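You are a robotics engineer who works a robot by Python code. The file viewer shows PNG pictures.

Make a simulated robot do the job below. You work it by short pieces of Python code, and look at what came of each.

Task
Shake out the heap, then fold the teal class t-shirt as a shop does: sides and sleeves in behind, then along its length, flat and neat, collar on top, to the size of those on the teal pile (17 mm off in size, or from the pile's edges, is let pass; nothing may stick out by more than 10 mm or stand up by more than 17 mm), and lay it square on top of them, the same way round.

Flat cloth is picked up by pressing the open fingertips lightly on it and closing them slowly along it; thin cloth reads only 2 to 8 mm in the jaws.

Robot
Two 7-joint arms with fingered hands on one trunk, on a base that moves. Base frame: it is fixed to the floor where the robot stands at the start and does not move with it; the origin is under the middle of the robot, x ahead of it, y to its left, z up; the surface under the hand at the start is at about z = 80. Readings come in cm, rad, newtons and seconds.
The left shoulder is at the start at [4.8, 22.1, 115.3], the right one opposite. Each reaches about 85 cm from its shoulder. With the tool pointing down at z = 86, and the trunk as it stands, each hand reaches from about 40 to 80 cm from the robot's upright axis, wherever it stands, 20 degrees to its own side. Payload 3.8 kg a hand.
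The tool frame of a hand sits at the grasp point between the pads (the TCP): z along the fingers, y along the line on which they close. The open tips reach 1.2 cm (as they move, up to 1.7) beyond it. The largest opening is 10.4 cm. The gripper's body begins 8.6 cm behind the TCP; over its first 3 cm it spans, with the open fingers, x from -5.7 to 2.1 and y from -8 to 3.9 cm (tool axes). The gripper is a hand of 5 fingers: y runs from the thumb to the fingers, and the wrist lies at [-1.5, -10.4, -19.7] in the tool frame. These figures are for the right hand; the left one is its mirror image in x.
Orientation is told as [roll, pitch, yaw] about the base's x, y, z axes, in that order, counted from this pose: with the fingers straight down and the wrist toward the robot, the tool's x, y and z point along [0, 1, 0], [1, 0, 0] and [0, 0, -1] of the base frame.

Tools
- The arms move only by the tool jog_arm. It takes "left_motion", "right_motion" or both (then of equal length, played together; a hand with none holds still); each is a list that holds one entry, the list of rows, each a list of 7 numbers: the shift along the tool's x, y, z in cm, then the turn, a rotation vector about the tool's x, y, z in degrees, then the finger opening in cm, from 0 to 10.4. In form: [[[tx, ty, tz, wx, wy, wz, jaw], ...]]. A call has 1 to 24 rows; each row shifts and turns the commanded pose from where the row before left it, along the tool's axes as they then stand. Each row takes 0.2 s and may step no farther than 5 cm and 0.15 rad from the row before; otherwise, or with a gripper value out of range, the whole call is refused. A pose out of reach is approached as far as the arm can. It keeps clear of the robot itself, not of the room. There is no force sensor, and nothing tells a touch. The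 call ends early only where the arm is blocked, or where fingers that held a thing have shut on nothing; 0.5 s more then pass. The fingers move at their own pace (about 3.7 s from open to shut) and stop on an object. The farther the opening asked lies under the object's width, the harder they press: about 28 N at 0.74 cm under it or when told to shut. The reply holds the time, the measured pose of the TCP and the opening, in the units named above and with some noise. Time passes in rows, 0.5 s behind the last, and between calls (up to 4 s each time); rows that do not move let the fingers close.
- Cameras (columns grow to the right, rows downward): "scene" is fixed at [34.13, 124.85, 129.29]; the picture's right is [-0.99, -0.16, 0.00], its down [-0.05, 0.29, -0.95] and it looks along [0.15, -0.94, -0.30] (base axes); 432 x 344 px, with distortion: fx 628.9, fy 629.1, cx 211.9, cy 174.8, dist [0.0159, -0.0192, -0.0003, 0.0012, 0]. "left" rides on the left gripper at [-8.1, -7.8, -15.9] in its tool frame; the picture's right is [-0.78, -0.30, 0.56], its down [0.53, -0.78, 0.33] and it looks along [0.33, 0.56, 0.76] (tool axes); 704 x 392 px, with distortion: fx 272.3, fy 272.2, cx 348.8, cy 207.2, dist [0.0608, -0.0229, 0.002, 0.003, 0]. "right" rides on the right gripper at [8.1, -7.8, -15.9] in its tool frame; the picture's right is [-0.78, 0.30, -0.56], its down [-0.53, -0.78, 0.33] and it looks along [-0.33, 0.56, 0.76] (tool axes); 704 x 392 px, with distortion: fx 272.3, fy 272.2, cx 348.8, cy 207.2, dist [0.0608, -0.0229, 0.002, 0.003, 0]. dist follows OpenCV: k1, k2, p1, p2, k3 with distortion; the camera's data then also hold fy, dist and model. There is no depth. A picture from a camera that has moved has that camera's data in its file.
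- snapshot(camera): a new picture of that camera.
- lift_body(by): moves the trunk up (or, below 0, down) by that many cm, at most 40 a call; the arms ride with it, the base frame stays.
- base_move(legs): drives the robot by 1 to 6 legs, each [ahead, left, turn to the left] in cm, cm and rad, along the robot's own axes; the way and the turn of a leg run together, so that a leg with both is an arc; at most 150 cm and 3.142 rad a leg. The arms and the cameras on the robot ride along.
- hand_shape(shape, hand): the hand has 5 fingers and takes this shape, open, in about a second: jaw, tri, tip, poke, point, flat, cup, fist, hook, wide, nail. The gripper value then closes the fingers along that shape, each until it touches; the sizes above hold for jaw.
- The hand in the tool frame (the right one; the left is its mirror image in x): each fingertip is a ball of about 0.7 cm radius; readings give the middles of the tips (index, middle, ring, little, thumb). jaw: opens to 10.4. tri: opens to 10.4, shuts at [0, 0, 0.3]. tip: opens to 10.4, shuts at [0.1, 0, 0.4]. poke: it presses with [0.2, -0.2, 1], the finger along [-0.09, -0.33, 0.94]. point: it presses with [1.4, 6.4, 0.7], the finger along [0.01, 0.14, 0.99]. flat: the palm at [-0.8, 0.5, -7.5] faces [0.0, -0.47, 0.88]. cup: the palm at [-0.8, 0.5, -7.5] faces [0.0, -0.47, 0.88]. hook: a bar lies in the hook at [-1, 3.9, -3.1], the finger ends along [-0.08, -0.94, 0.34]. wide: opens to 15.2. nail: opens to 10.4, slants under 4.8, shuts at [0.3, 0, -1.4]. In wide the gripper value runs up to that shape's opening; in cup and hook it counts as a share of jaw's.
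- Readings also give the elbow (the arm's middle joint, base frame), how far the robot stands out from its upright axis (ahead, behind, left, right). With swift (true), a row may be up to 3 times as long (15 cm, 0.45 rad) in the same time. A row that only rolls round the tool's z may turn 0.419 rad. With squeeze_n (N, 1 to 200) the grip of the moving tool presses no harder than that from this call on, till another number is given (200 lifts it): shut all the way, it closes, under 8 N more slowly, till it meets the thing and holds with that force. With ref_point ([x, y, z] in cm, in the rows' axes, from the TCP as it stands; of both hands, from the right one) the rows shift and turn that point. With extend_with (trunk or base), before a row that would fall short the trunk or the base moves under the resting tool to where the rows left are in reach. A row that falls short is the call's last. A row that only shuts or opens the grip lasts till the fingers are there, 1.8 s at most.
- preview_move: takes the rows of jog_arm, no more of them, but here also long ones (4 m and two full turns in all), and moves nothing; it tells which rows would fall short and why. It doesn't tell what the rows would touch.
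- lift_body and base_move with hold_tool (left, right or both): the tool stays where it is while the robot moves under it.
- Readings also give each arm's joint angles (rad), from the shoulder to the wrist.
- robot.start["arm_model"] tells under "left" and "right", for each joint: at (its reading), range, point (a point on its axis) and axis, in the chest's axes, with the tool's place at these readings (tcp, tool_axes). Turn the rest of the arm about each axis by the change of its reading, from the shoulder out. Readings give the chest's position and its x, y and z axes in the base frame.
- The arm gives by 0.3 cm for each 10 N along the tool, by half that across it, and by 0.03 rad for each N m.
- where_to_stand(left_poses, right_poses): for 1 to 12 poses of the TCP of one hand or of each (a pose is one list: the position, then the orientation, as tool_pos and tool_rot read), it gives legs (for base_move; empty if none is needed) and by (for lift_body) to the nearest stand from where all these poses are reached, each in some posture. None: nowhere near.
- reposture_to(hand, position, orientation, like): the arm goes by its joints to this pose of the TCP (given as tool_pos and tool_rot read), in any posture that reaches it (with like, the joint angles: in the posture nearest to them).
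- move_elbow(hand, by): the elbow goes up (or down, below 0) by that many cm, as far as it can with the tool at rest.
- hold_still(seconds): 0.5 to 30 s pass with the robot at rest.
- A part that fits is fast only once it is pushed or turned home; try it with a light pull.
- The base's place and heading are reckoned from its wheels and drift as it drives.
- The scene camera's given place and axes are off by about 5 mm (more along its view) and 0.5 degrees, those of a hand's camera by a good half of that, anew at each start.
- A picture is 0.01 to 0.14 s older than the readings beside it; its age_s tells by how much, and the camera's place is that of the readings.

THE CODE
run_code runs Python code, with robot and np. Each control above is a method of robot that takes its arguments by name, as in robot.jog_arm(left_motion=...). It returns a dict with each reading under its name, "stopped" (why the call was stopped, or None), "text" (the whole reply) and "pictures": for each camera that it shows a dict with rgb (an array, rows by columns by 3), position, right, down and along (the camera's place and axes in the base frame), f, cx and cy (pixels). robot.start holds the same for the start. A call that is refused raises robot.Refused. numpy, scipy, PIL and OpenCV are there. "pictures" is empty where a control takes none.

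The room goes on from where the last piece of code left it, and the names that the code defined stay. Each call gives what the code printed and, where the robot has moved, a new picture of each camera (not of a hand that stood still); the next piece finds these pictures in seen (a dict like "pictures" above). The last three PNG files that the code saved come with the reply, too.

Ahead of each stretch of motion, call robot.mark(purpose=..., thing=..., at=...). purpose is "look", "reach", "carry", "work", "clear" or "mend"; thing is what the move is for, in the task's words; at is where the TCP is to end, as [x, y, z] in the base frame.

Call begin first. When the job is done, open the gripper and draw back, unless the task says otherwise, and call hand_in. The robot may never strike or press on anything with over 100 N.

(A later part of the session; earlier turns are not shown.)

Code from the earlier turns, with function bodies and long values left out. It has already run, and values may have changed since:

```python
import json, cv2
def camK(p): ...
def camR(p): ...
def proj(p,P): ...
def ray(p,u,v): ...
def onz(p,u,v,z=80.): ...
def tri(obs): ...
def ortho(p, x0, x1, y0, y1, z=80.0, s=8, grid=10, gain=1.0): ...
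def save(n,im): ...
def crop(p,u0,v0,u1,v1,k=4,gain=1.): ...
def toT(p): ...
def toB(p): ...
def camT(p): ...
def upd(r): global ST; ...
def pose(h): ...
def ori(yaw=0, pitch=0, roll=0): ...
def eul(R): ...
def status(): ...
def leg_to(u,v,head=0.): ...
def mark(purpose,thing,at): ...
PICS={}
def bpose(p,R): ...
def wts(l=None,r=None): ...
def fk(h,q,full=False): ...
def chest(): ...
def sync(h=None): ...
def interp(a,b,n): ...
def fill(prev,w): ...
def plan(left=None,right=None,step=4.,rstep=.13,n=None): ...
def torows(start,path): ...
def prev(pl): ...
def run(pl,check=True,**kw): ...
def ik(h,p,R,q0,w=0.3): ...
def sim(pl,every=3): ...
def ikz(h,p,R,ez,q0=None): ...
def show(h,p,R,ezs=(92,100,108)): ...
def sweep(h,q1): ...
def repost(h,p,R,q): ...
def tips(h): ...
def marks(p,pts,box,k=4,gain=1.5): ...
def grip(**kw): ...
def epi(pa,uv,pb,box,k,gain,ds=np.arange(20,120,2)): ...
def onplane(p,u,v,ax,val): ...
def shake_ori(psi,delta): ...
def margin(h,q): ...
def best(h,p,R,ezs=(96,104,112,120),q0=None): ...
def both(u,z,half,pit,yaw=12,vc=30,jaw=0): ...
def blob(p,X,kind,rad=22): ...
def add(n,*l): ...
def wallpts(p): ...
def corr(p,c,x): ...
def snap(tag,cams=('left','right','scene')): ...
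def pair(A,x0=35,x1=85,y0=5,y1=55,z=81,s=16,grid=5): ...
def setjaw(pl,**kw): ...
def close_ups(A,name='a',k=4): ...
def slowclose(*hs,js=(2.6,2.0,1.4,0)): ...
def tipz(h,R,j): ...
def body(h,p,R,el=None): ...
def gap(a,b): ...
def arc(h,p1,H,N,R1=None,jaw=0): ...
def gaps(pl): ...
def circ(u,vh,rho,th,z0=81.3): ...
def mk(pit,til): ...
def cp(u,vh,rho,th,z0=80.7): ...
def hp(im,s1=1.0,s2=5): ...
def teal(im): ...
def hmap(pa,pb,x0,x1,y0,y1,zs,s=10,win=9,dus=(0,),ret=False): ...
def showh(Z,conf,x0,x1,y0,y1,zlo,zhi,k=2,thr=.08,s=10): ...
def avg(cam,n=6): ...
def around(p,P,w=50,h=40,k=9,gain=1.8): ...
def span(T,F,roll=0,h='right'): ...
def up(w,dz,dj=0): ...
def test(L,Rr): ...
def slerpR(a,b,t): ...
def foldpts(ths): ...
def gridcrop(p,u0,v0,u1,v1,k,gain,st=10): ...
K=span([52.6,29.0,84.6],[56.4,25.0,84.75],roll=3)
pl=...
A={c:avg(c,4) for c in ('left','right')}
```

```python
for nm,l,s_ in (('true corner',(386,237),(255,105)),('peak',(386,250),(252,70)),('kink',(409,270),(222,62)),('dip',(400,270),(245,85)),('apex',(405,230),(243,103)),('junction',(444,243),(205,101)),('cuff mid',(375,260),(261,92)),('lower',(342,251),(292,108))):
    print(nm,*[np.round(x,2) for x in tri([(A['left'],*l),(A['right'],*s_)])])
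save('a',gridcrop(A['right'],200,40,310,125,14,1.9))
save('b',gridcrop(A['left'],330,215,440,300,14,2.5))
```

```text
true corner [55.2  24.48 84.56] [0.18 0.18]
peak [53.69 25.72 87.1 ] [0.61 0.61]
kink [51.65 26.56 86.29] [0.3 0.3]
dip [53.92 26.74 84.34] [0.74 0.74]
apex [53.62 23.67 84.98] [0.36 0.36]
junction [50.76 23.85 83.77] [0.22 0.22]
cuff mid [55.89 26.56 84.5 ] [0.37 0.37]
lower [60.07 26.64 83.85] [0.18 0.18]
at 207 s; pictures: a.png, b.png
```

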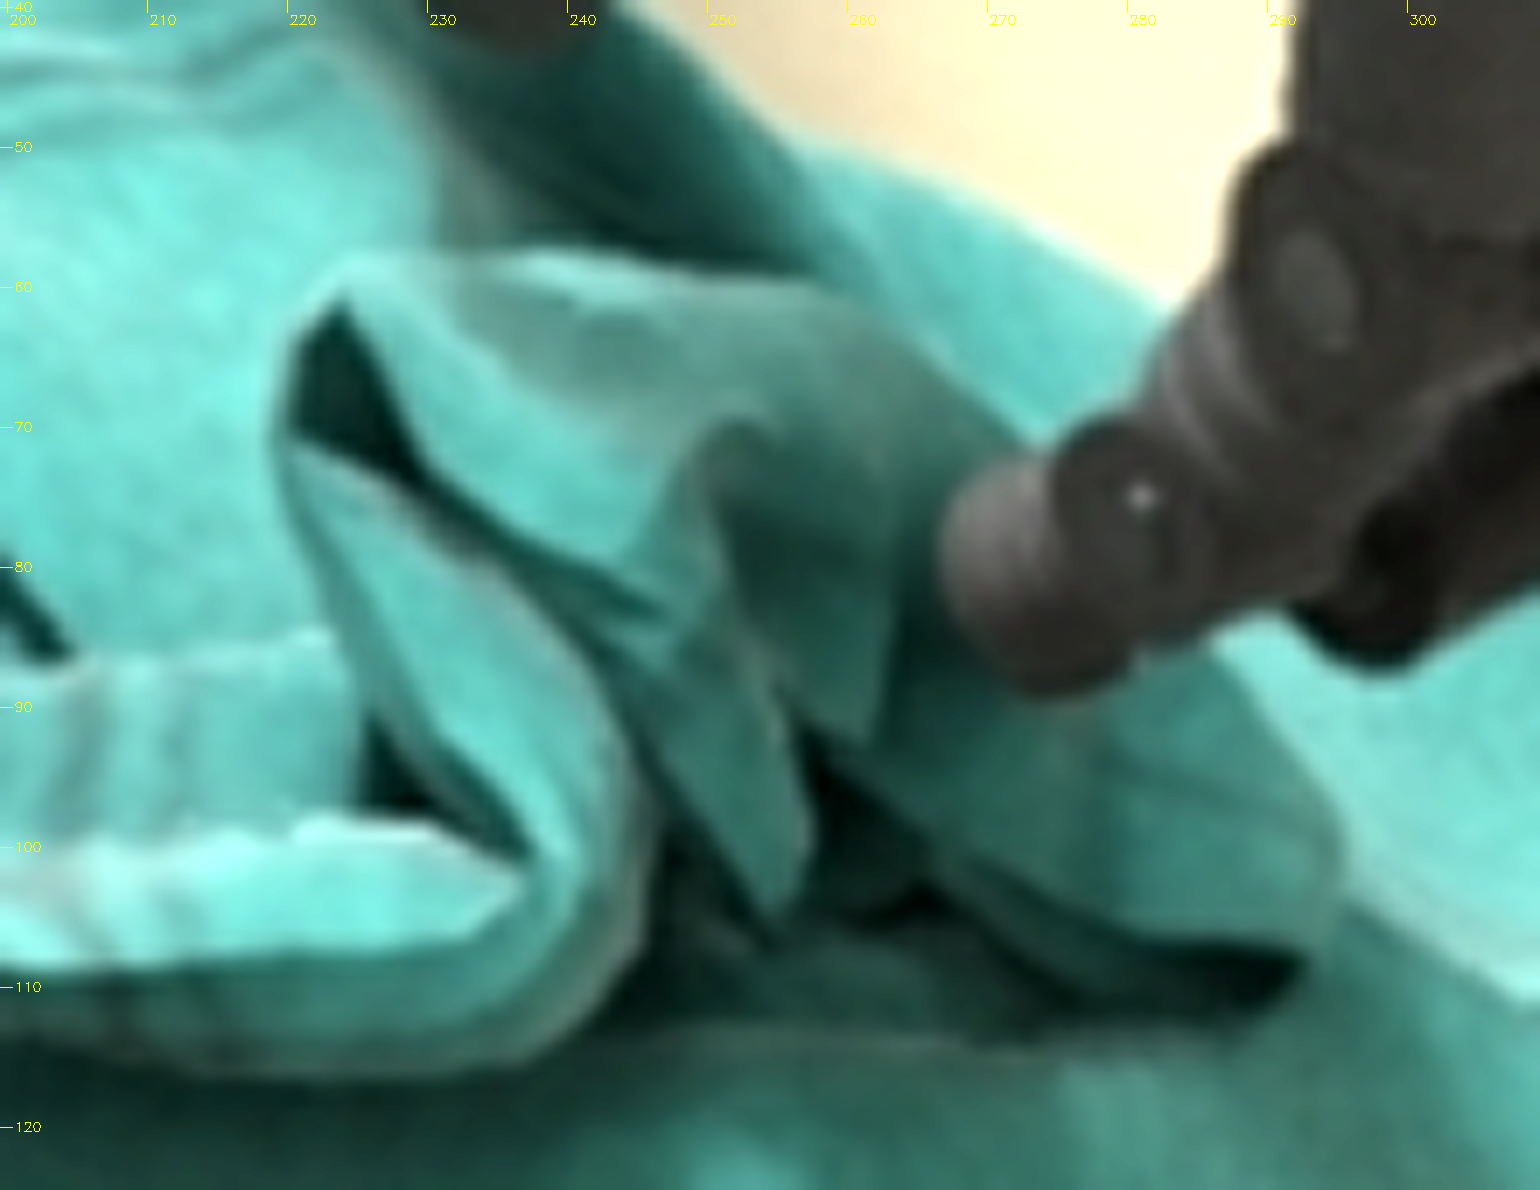

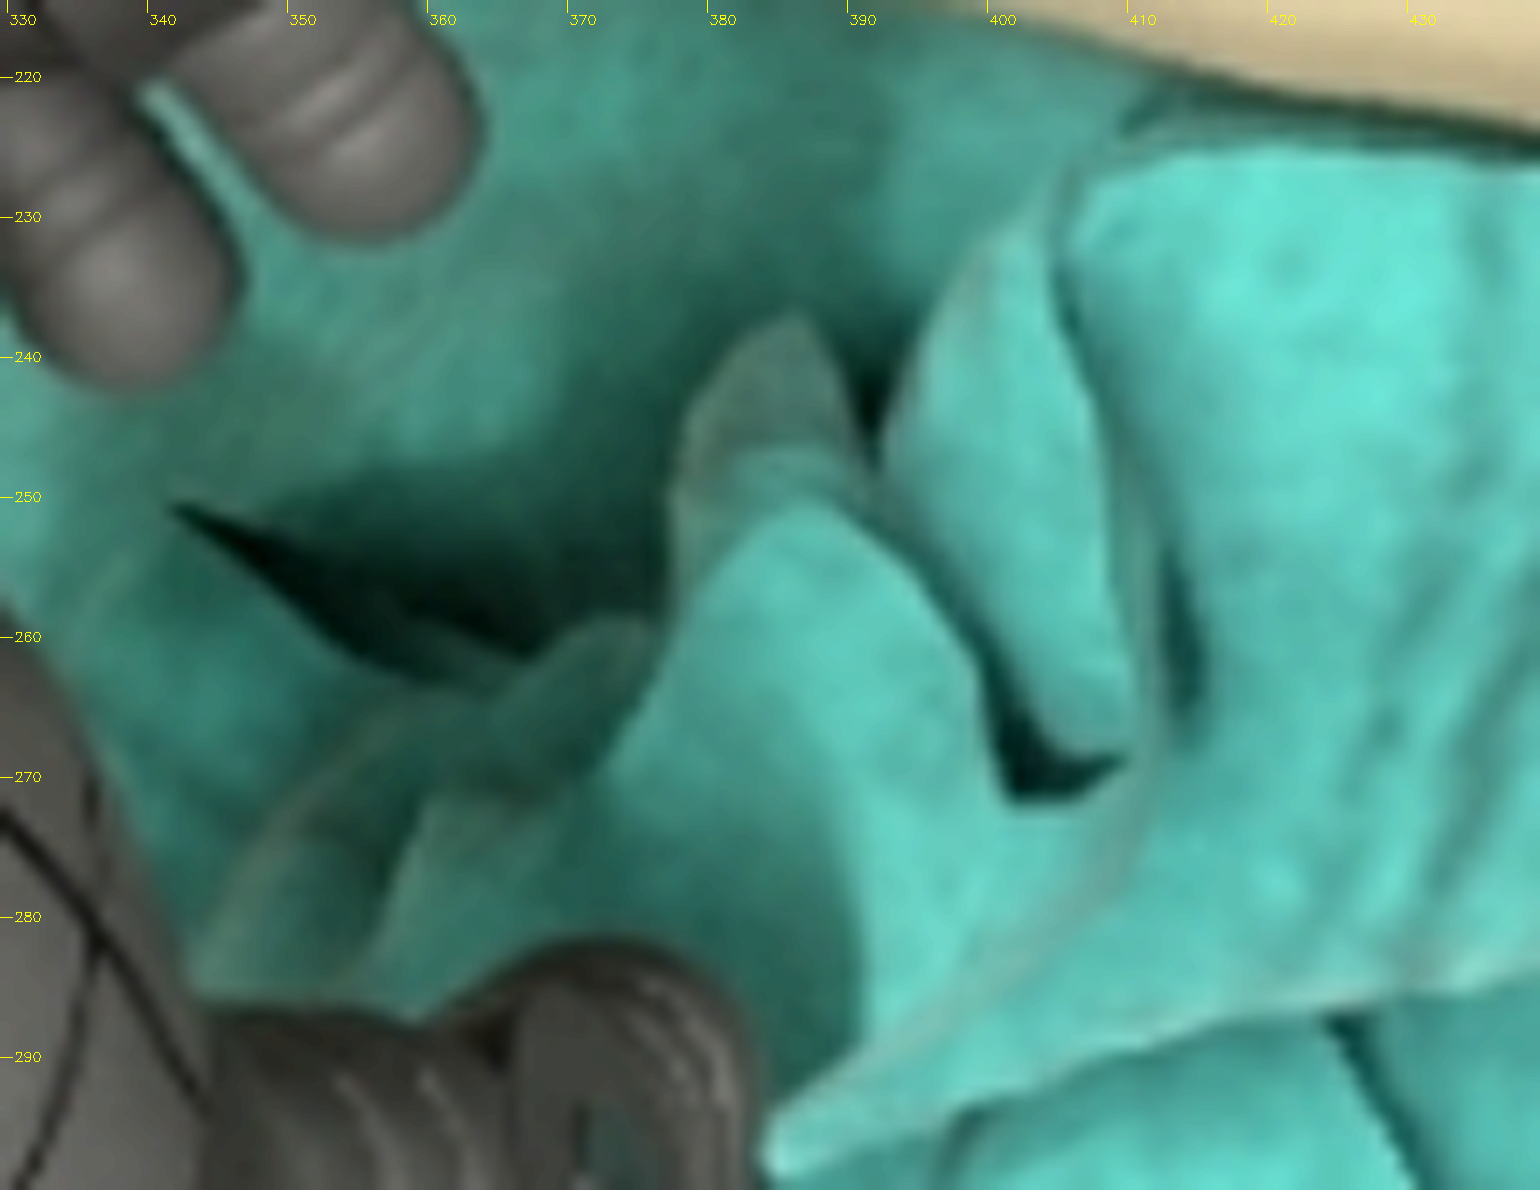

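```python
K=span([53.2,27.7,85.75],[56.65,23.85,83.75],roll=3);print(K[0].round(2),eul(K[1]).round(1),K[2])
pl=plan(left=[(K[0]+[.2,-.2,2.0],K[1],K[2]),K],step=[1.5,.8])
gaps(pl);r=run(pl)
A={c:avg(c,3) for c in ('left','right')};PICS['s74']=A
save('a',gridcrop(A['left'],300,180,480,340,7,2.3))
save('b',gridcrop(A['right'],180,20,340,140,9,1.8));print(tips('left').round(2))
```

```text
[54.99 25.67 85.08] [  3.   20.  -48.1] 3.993013620766231
gaps [11.5, 10.3, 9.2, 8.2, 8.3, 8.4, 8.6]
preview 7 rows: ok
left err [-0.01  0.06 -0.09] 0.2 tips [[-0.62, 2.72, 0.33], [1.11, 2.65, 0.41], [2.69, 2.65, 0.02], [4.16, 3.05, -1.26], [-0.01, -2.66, 0.36]]
left [54.98 25.73 84.99] rpy [  3.   20.  -47.9] open 3.84 elbow [ 38.  57. 101.] q [1.356, 0.332, -1.213, 1.62, 1.059, -1.527, 0.3]
right [58.    6.75 89.97] rpy [ 0.1 -8.3 57.9] open 1.06 elbow [ 23. -21. 106.] q [1.265, 1.229, -1.091, 1.854, 1.803, -0.923, -0.546]
base [ 5.6 28. ] 0.003 chest [  7.8  27.9 111.8] t 208.8 stopped None
[[56.16 23.52 83.72]
 [57.4  24.73 83.75]
 [58.67 25.65 84.2 ]
 [60.27 25.97 85.33]
 [53.23 27.68 85.56]]
at 209 s; pictures: scene, left, a.png, b.png
```

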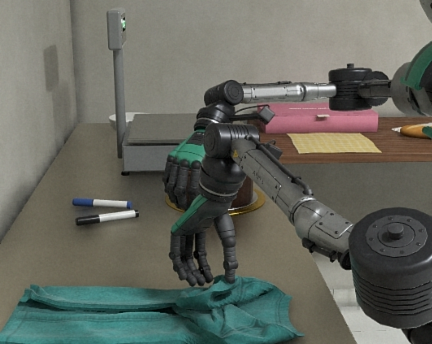

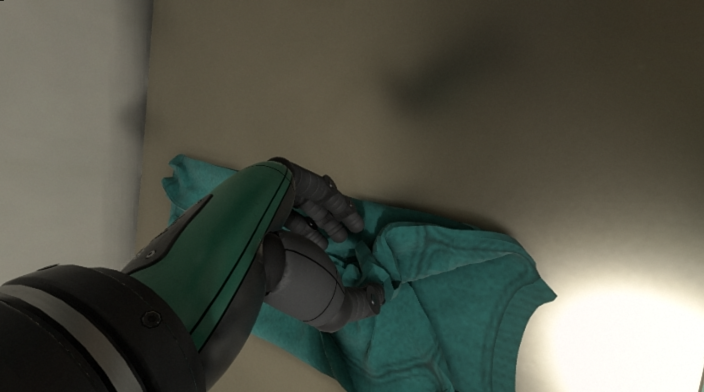

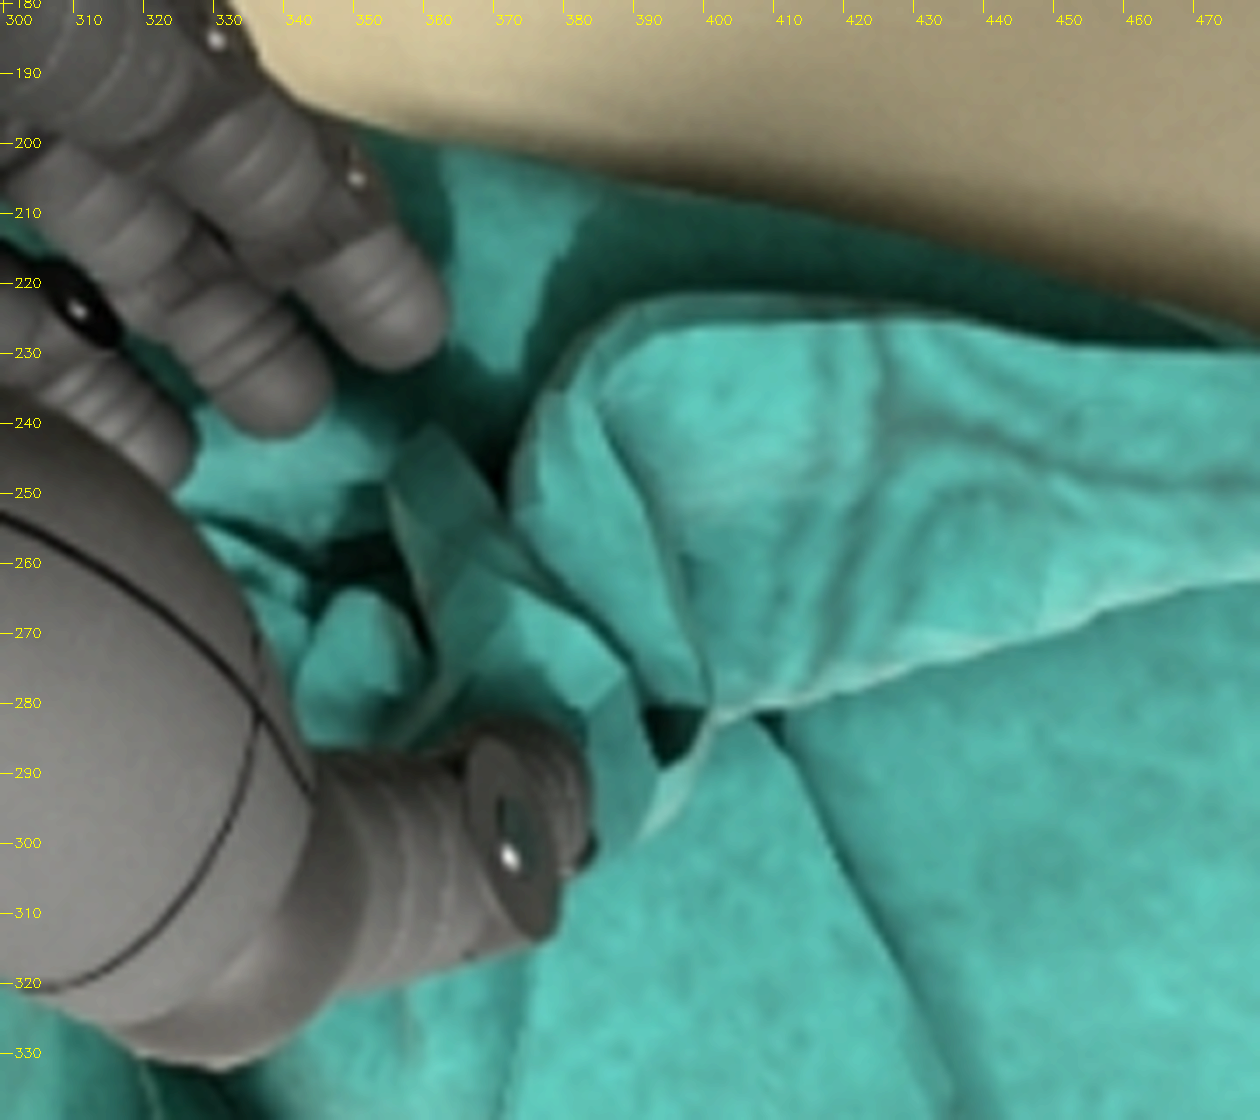

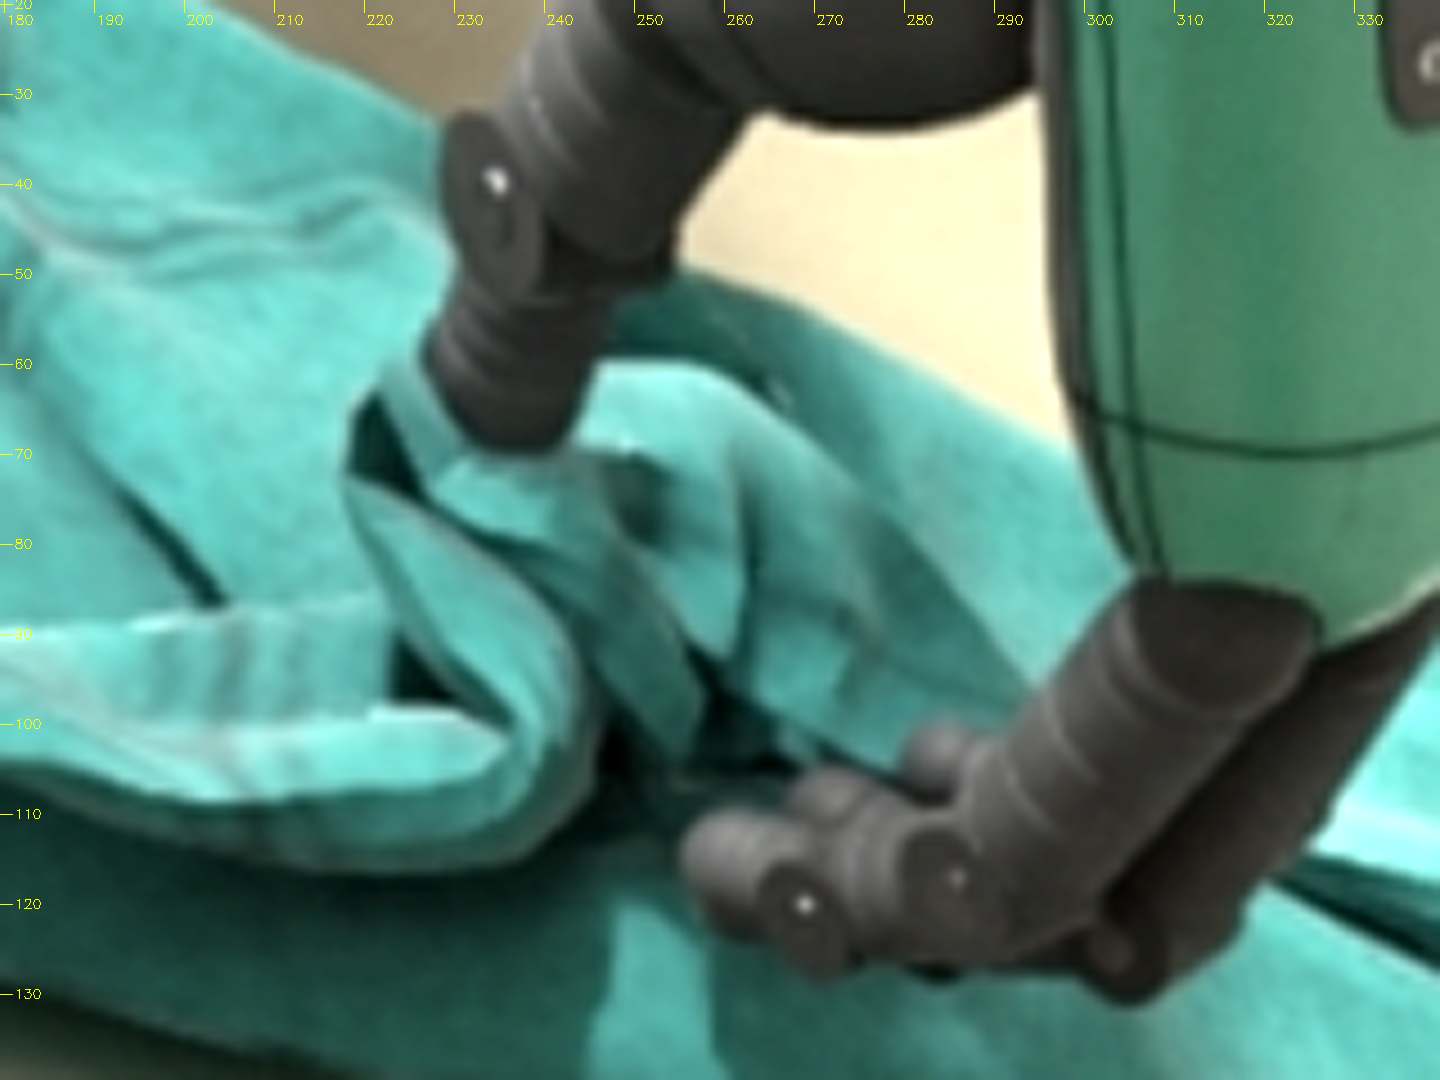

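```python
js=[3.4,2.85,2.3,1.75,1.2,0,0,0]
pl={'left':[(K[0]+np.array([-.35,.4,0])*min(1,(i+1)/5)+[0,0,-.15],K[1],j) for i,j in enumerate(js)]}
r=run(pl,check=False)
A={c:avg(c,2) for c in ('left','right')};PICS['s75']=A
save('a',gridcrop(A['left'],300,180,480,340,7,2.3))
save('b',gridcrop(A['right'],180,20,340,140,9,1.8));print(tips('left').round(2))
```

```text
left err [-0.01 -0.03 -0.08] 0.2 tips [[-0.41, 1.2, 0.36], [1.11, 0.9, 0.26], [2.78, 0.47, -0.02], [4.28, 0.69, -1.23], [0.05, -0.08, -0.04]]
left [54.63 26.04 84.85] rpy [  3.   20.  -47.9] open 0.58 elbow [ 38.  57. 101.] q [1.347, 0.347, -1.213, 1.642, 1.058, -1.529, 0.307]
right [58.    6.76 89.97] rpy [ 0.1 -8.3 57.9] open 1.06 elbow [ 23. -21. 106.] q [1.265, 1.229, -1.091, 1.854, 1.803, -0.923, -0.546]
base [ 5.6 28. ] 0.003 chest [  7.8  27.9 111.8] t 215.1 stopped None
[[55.01 25.04 84.08]
 [55.98 26.22 84.35]
 [57.02 27.53 84.84]
 [58.52 28.02 85.98]
 [54.62 26.12 84.92]]
at 215 s; pictures: scene, left, a.png, b.png
```

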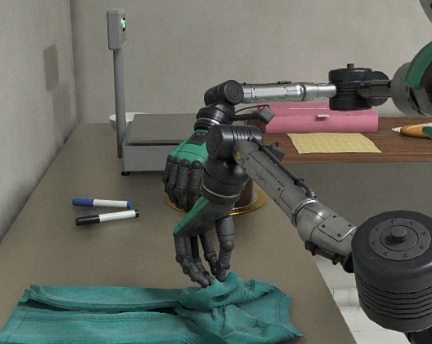

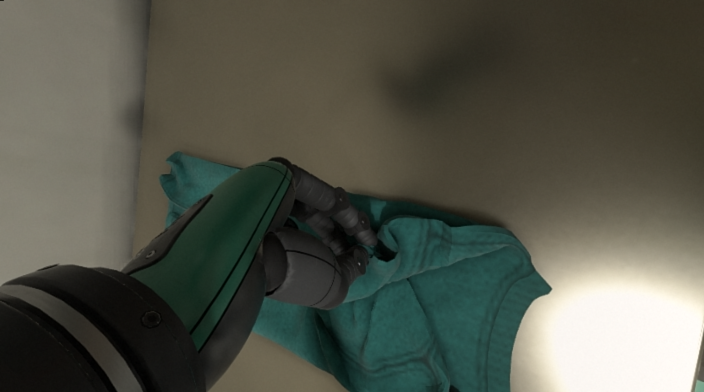

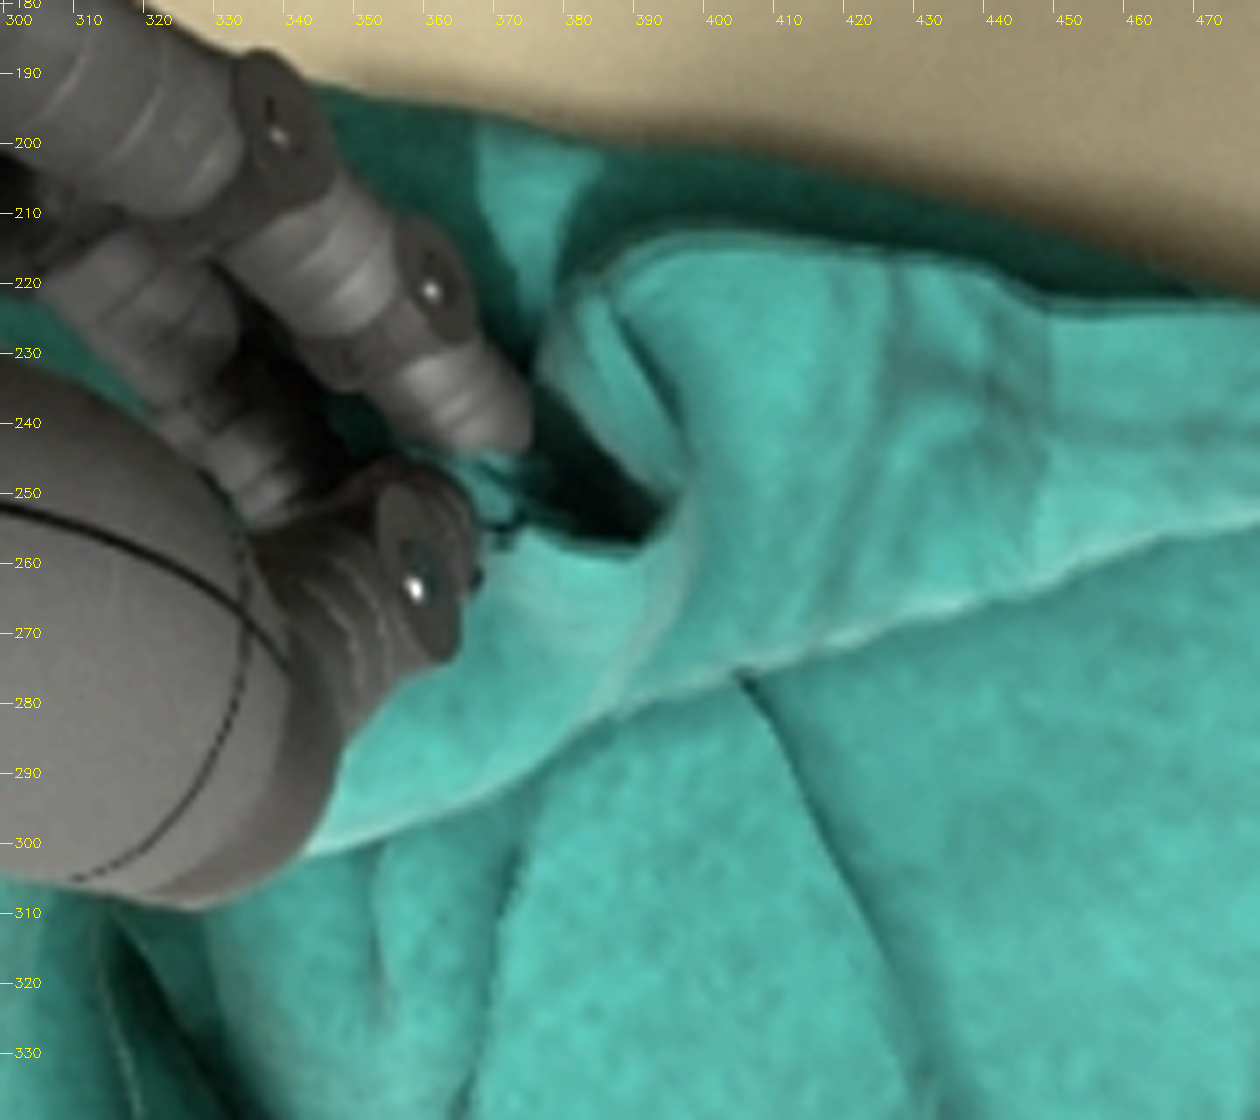

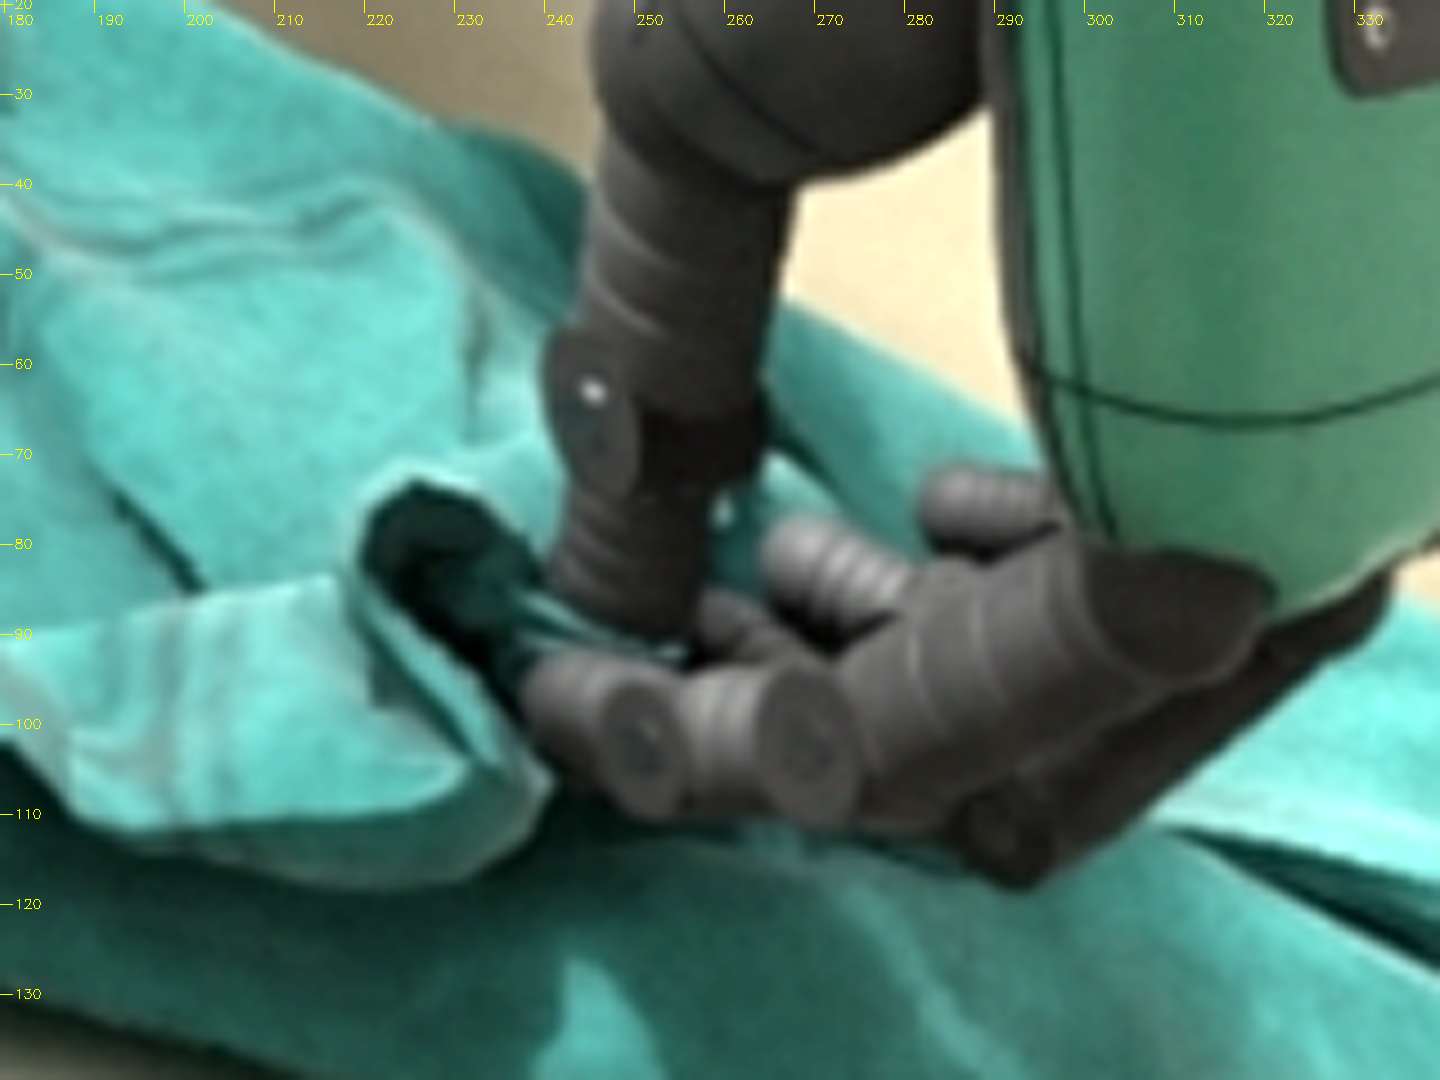

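```python
mark('work','right sleeve of the teal t-shirt',[55.7,32,84.5])
pl=plan(left=[([54.8,26,87.5],ori(-50,8,2),0),([55.2,27.5,89.8],ori(-55,-15,0),0)],step=.9)
r=run(pl)
A={c:avg(c,3) for c in ('left','right','scene')};PICS['s76']=A
save('a',crop(A['left'],260,160,660,392,4,2.3))
save('b',crop(A['right'],60,0,420,200,5,1.8));save('c',crop(A['scene'],0,215,320,344,6,1.6))
```

```text
preview 7 rows: ok
left err [-0.05  0.05  0.02] 0.3 tips [[-1.32, 0.7, 0.47], [1.04, 0.94, 0.38], [2.84, 0.34, 0.01], [4.27, 0.5, -1.22], [-0.03, 0.09, -0.15]]
left [55.15 27.55 89.82] rpy [  0.2 -15.1 -55.1] open 0.29 elbow [31. 68. 98.] q [1.098, 0.747, -1.004, 2.046, 1.04, -0.948, 0.171]
right [58.    6.76 89.97] rpy [ 0.1 -8.3 57.9] open 1.06 elbow [ 23. -21. 107.] q [1.264, 1.229, -1.091, 1.852, 1.803, -0.922, -0.548]
base [ 5.6 28. ] 0.003 chest [  7.8  27.9 111.9] t 217.3 stopped None
at 217 s; pictures: scene, left, a.png, b.png, c.png
```

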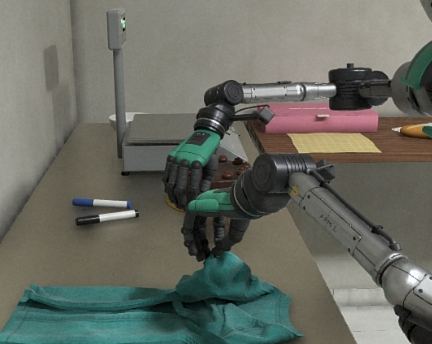

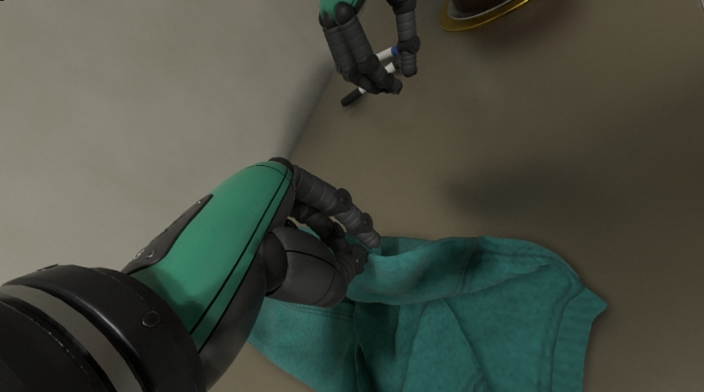

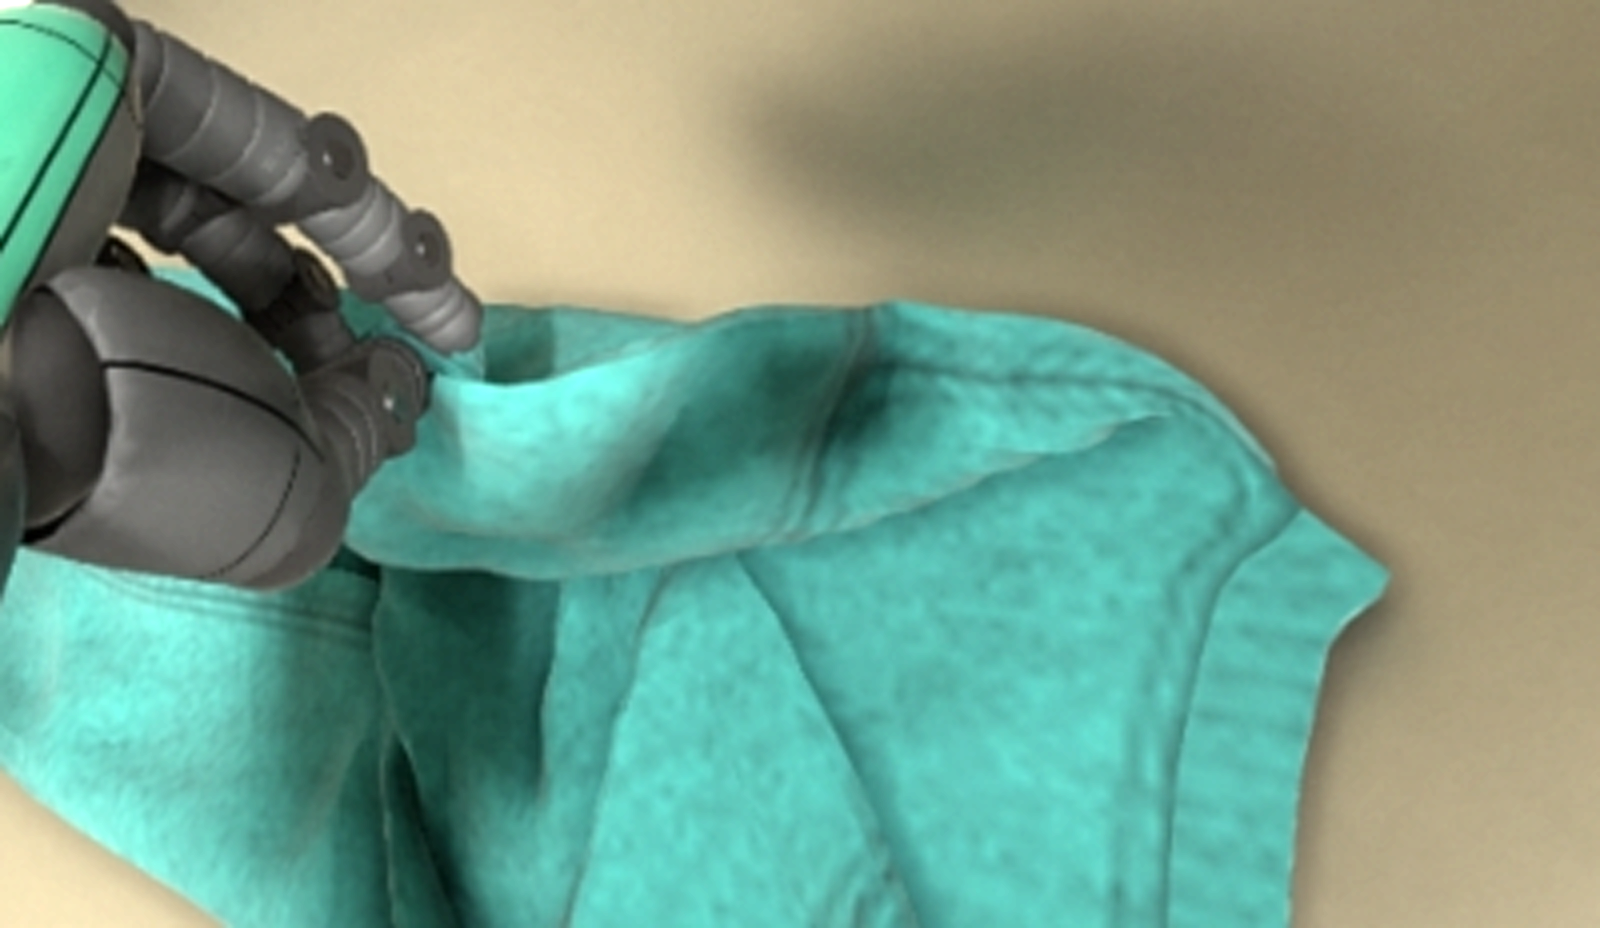

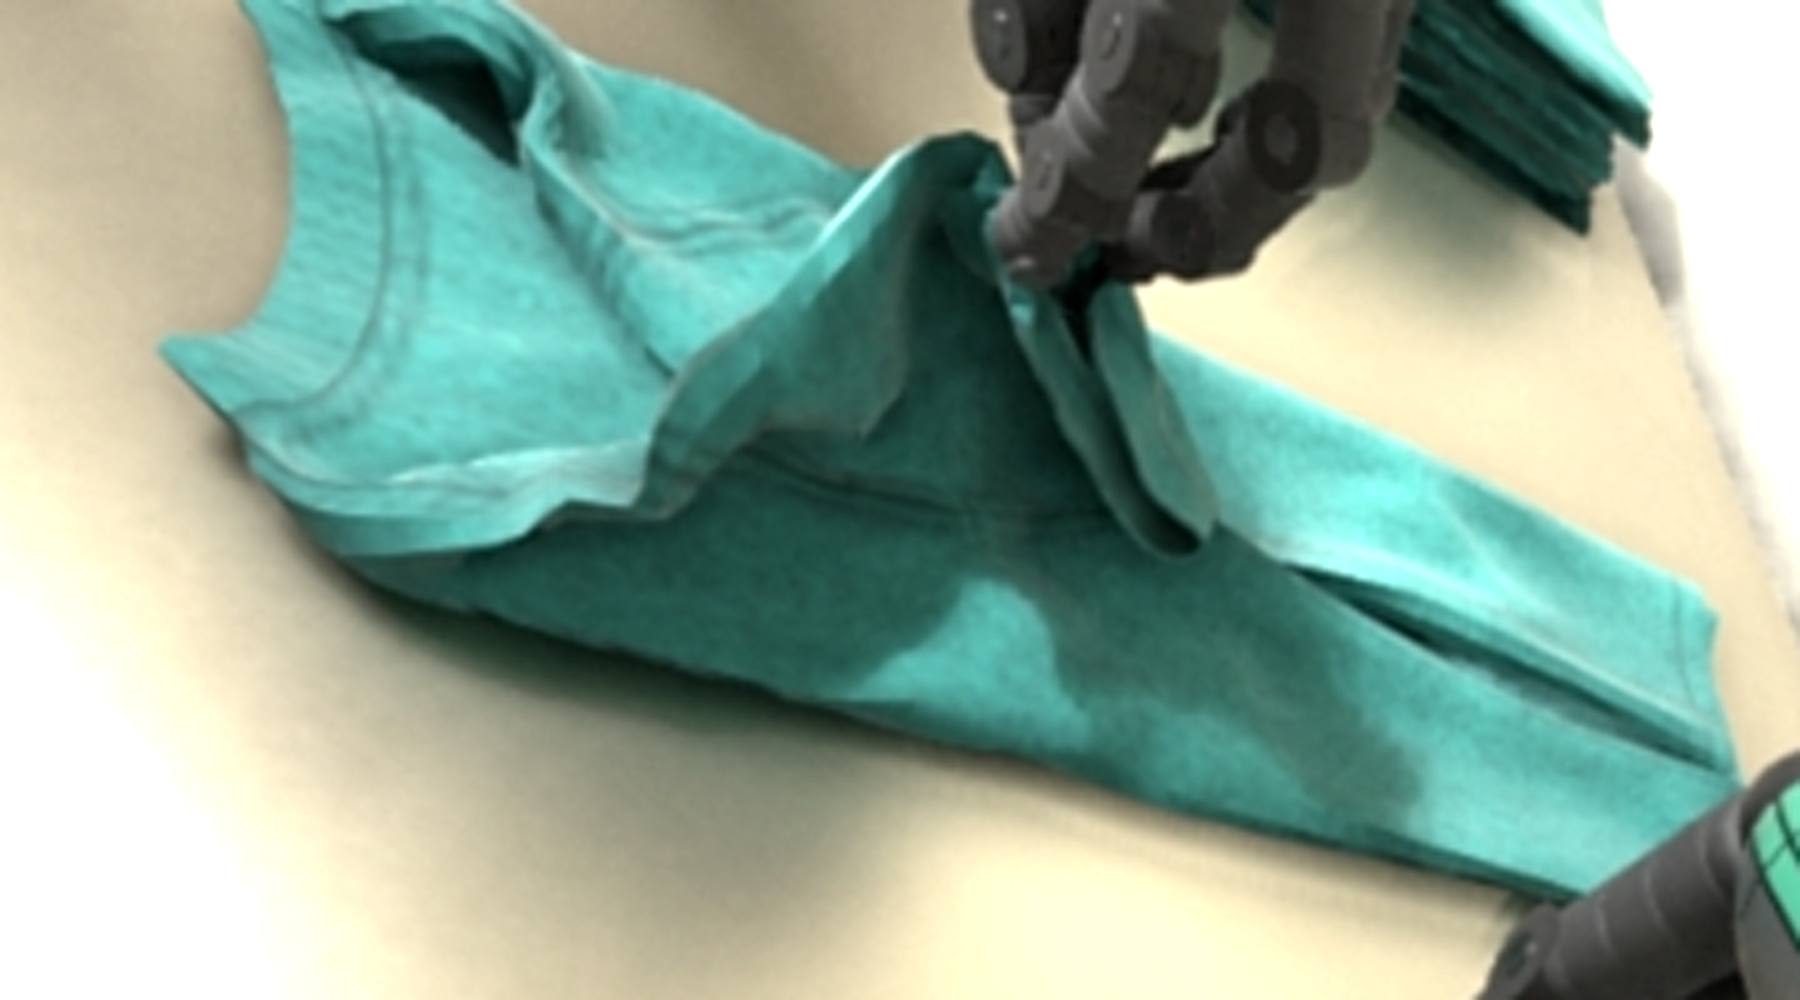

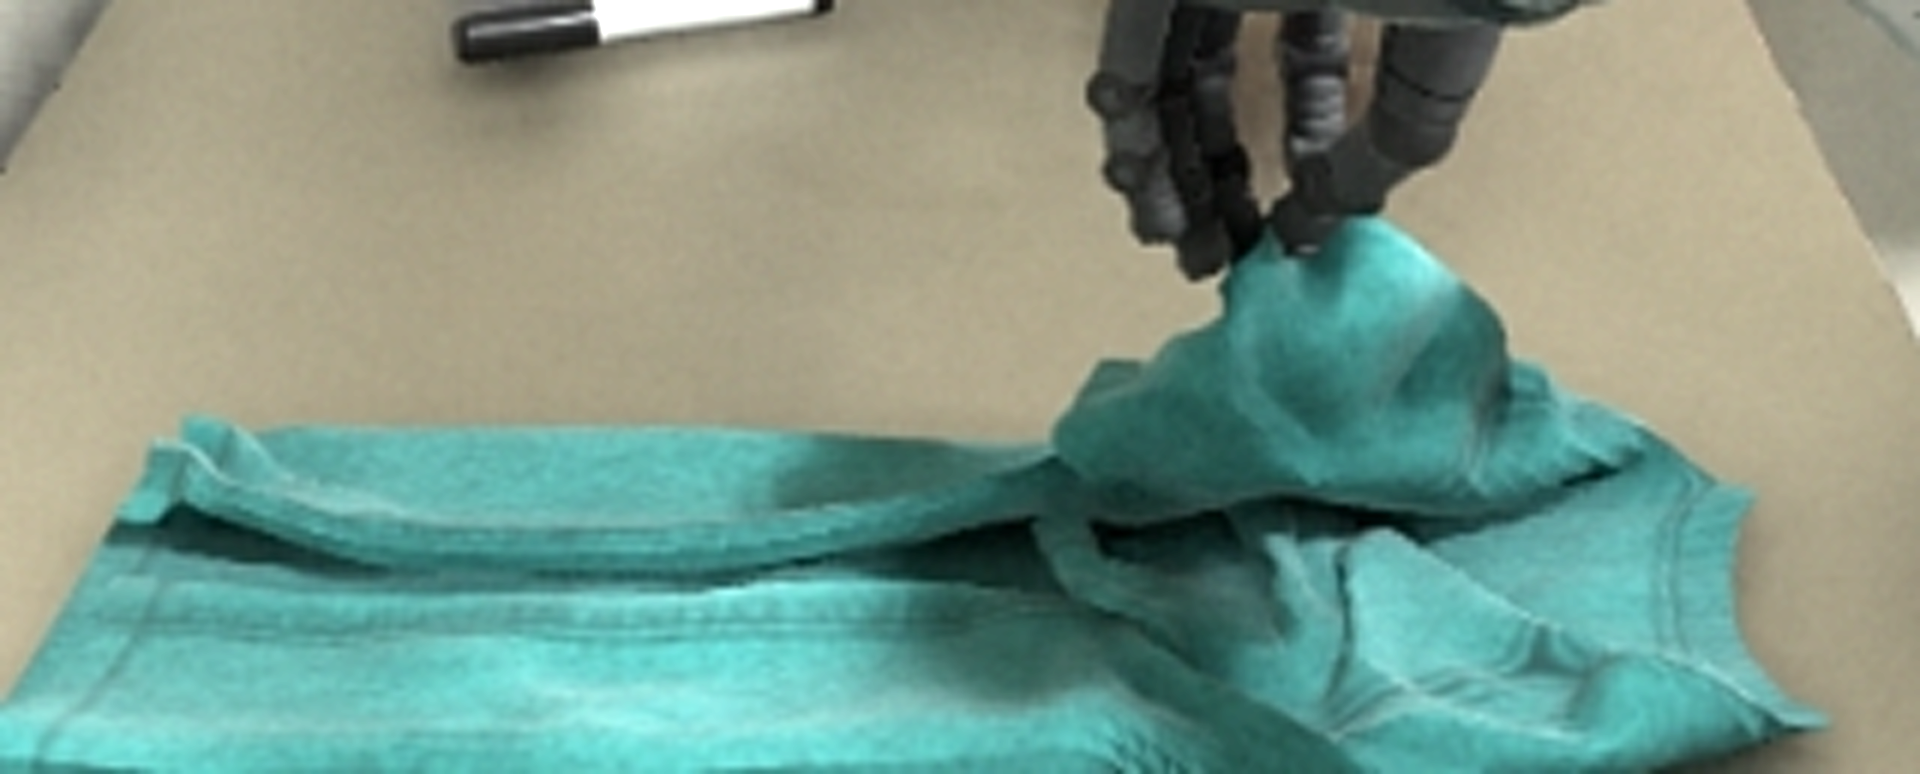

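```python
PIN=(np.array([54.3,23.3,81.65]),ori(66,-25,0),0.8)
pl=plan(left=[([55.5,30,89.3],ori(-59,-30,0),0),([55.7,31.2,88.8],ori(-61,-37,0),0),([55.8,31.8,88.4],ori(-62,-40,0),0)],
        right=[([55,19,86],ori(64,-21,0),.8),up(PIN,1.2),PIN],step=[3,1.6,.6])
gaps(pl);r=run(pl)
A={c:avg(c,3) for c in ('left','right','scene')};PICS['s77']=A
save('a',crop(A['left'],260,160,660,392,4,2.3))
save('b',crop(A['right'],130,100,430,340,5,1.8));save('c',crop(A['scene'],0,215,320,344,6,1.6))
```

```text
gaps [11.5, 9.9, 8.4, 6.9, 5.2, 4.5, 4.0, 3.5, 3.2, 3.7, 4.2]
preview 11 rows: ok
left err [ 0.01 -0.05 -0.09] 0.1 tips [[-1.32, 0.7, 0.47], [1.04, 0.94, 0.38], [2.84, 0.34, 0.01], [4.27, 0.5, -1.22], [-0.03, 0.09, -0.15]]
right err [-0.03 -0.18  0.11] 0.4 tips [[0.73, 1.07, 0.44], [-1.07, 1.05, 0.44], [-2.72, 1.21, 0.07], [-4.23, 1.38, -1.19], [-0.02, -1.17, 0.32]]
left [55.81 31.75 88.31] rpy [  0.  -40.1 -62. ] open 0.29 elbow [23. 73. 96.] q [0.74, 0.965, -0.836, 2.0, 1.799, -0.387, -0.785]
right [54.27 23.12 81.76] rpy [  0.3 -25.1  65.7] open 0.82 elbow [ 26. -17. 100.] q [1.035, 1.009, -1.21, 1.944, 1.681, -0.449, -0.62]
base [ 5.6 28. ] 0.003 chest [  7.8  27.9 111.8] t 220.1 stopped None
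at 220 s; pictures: scene, right, left, a.png, b.png, c.png
```

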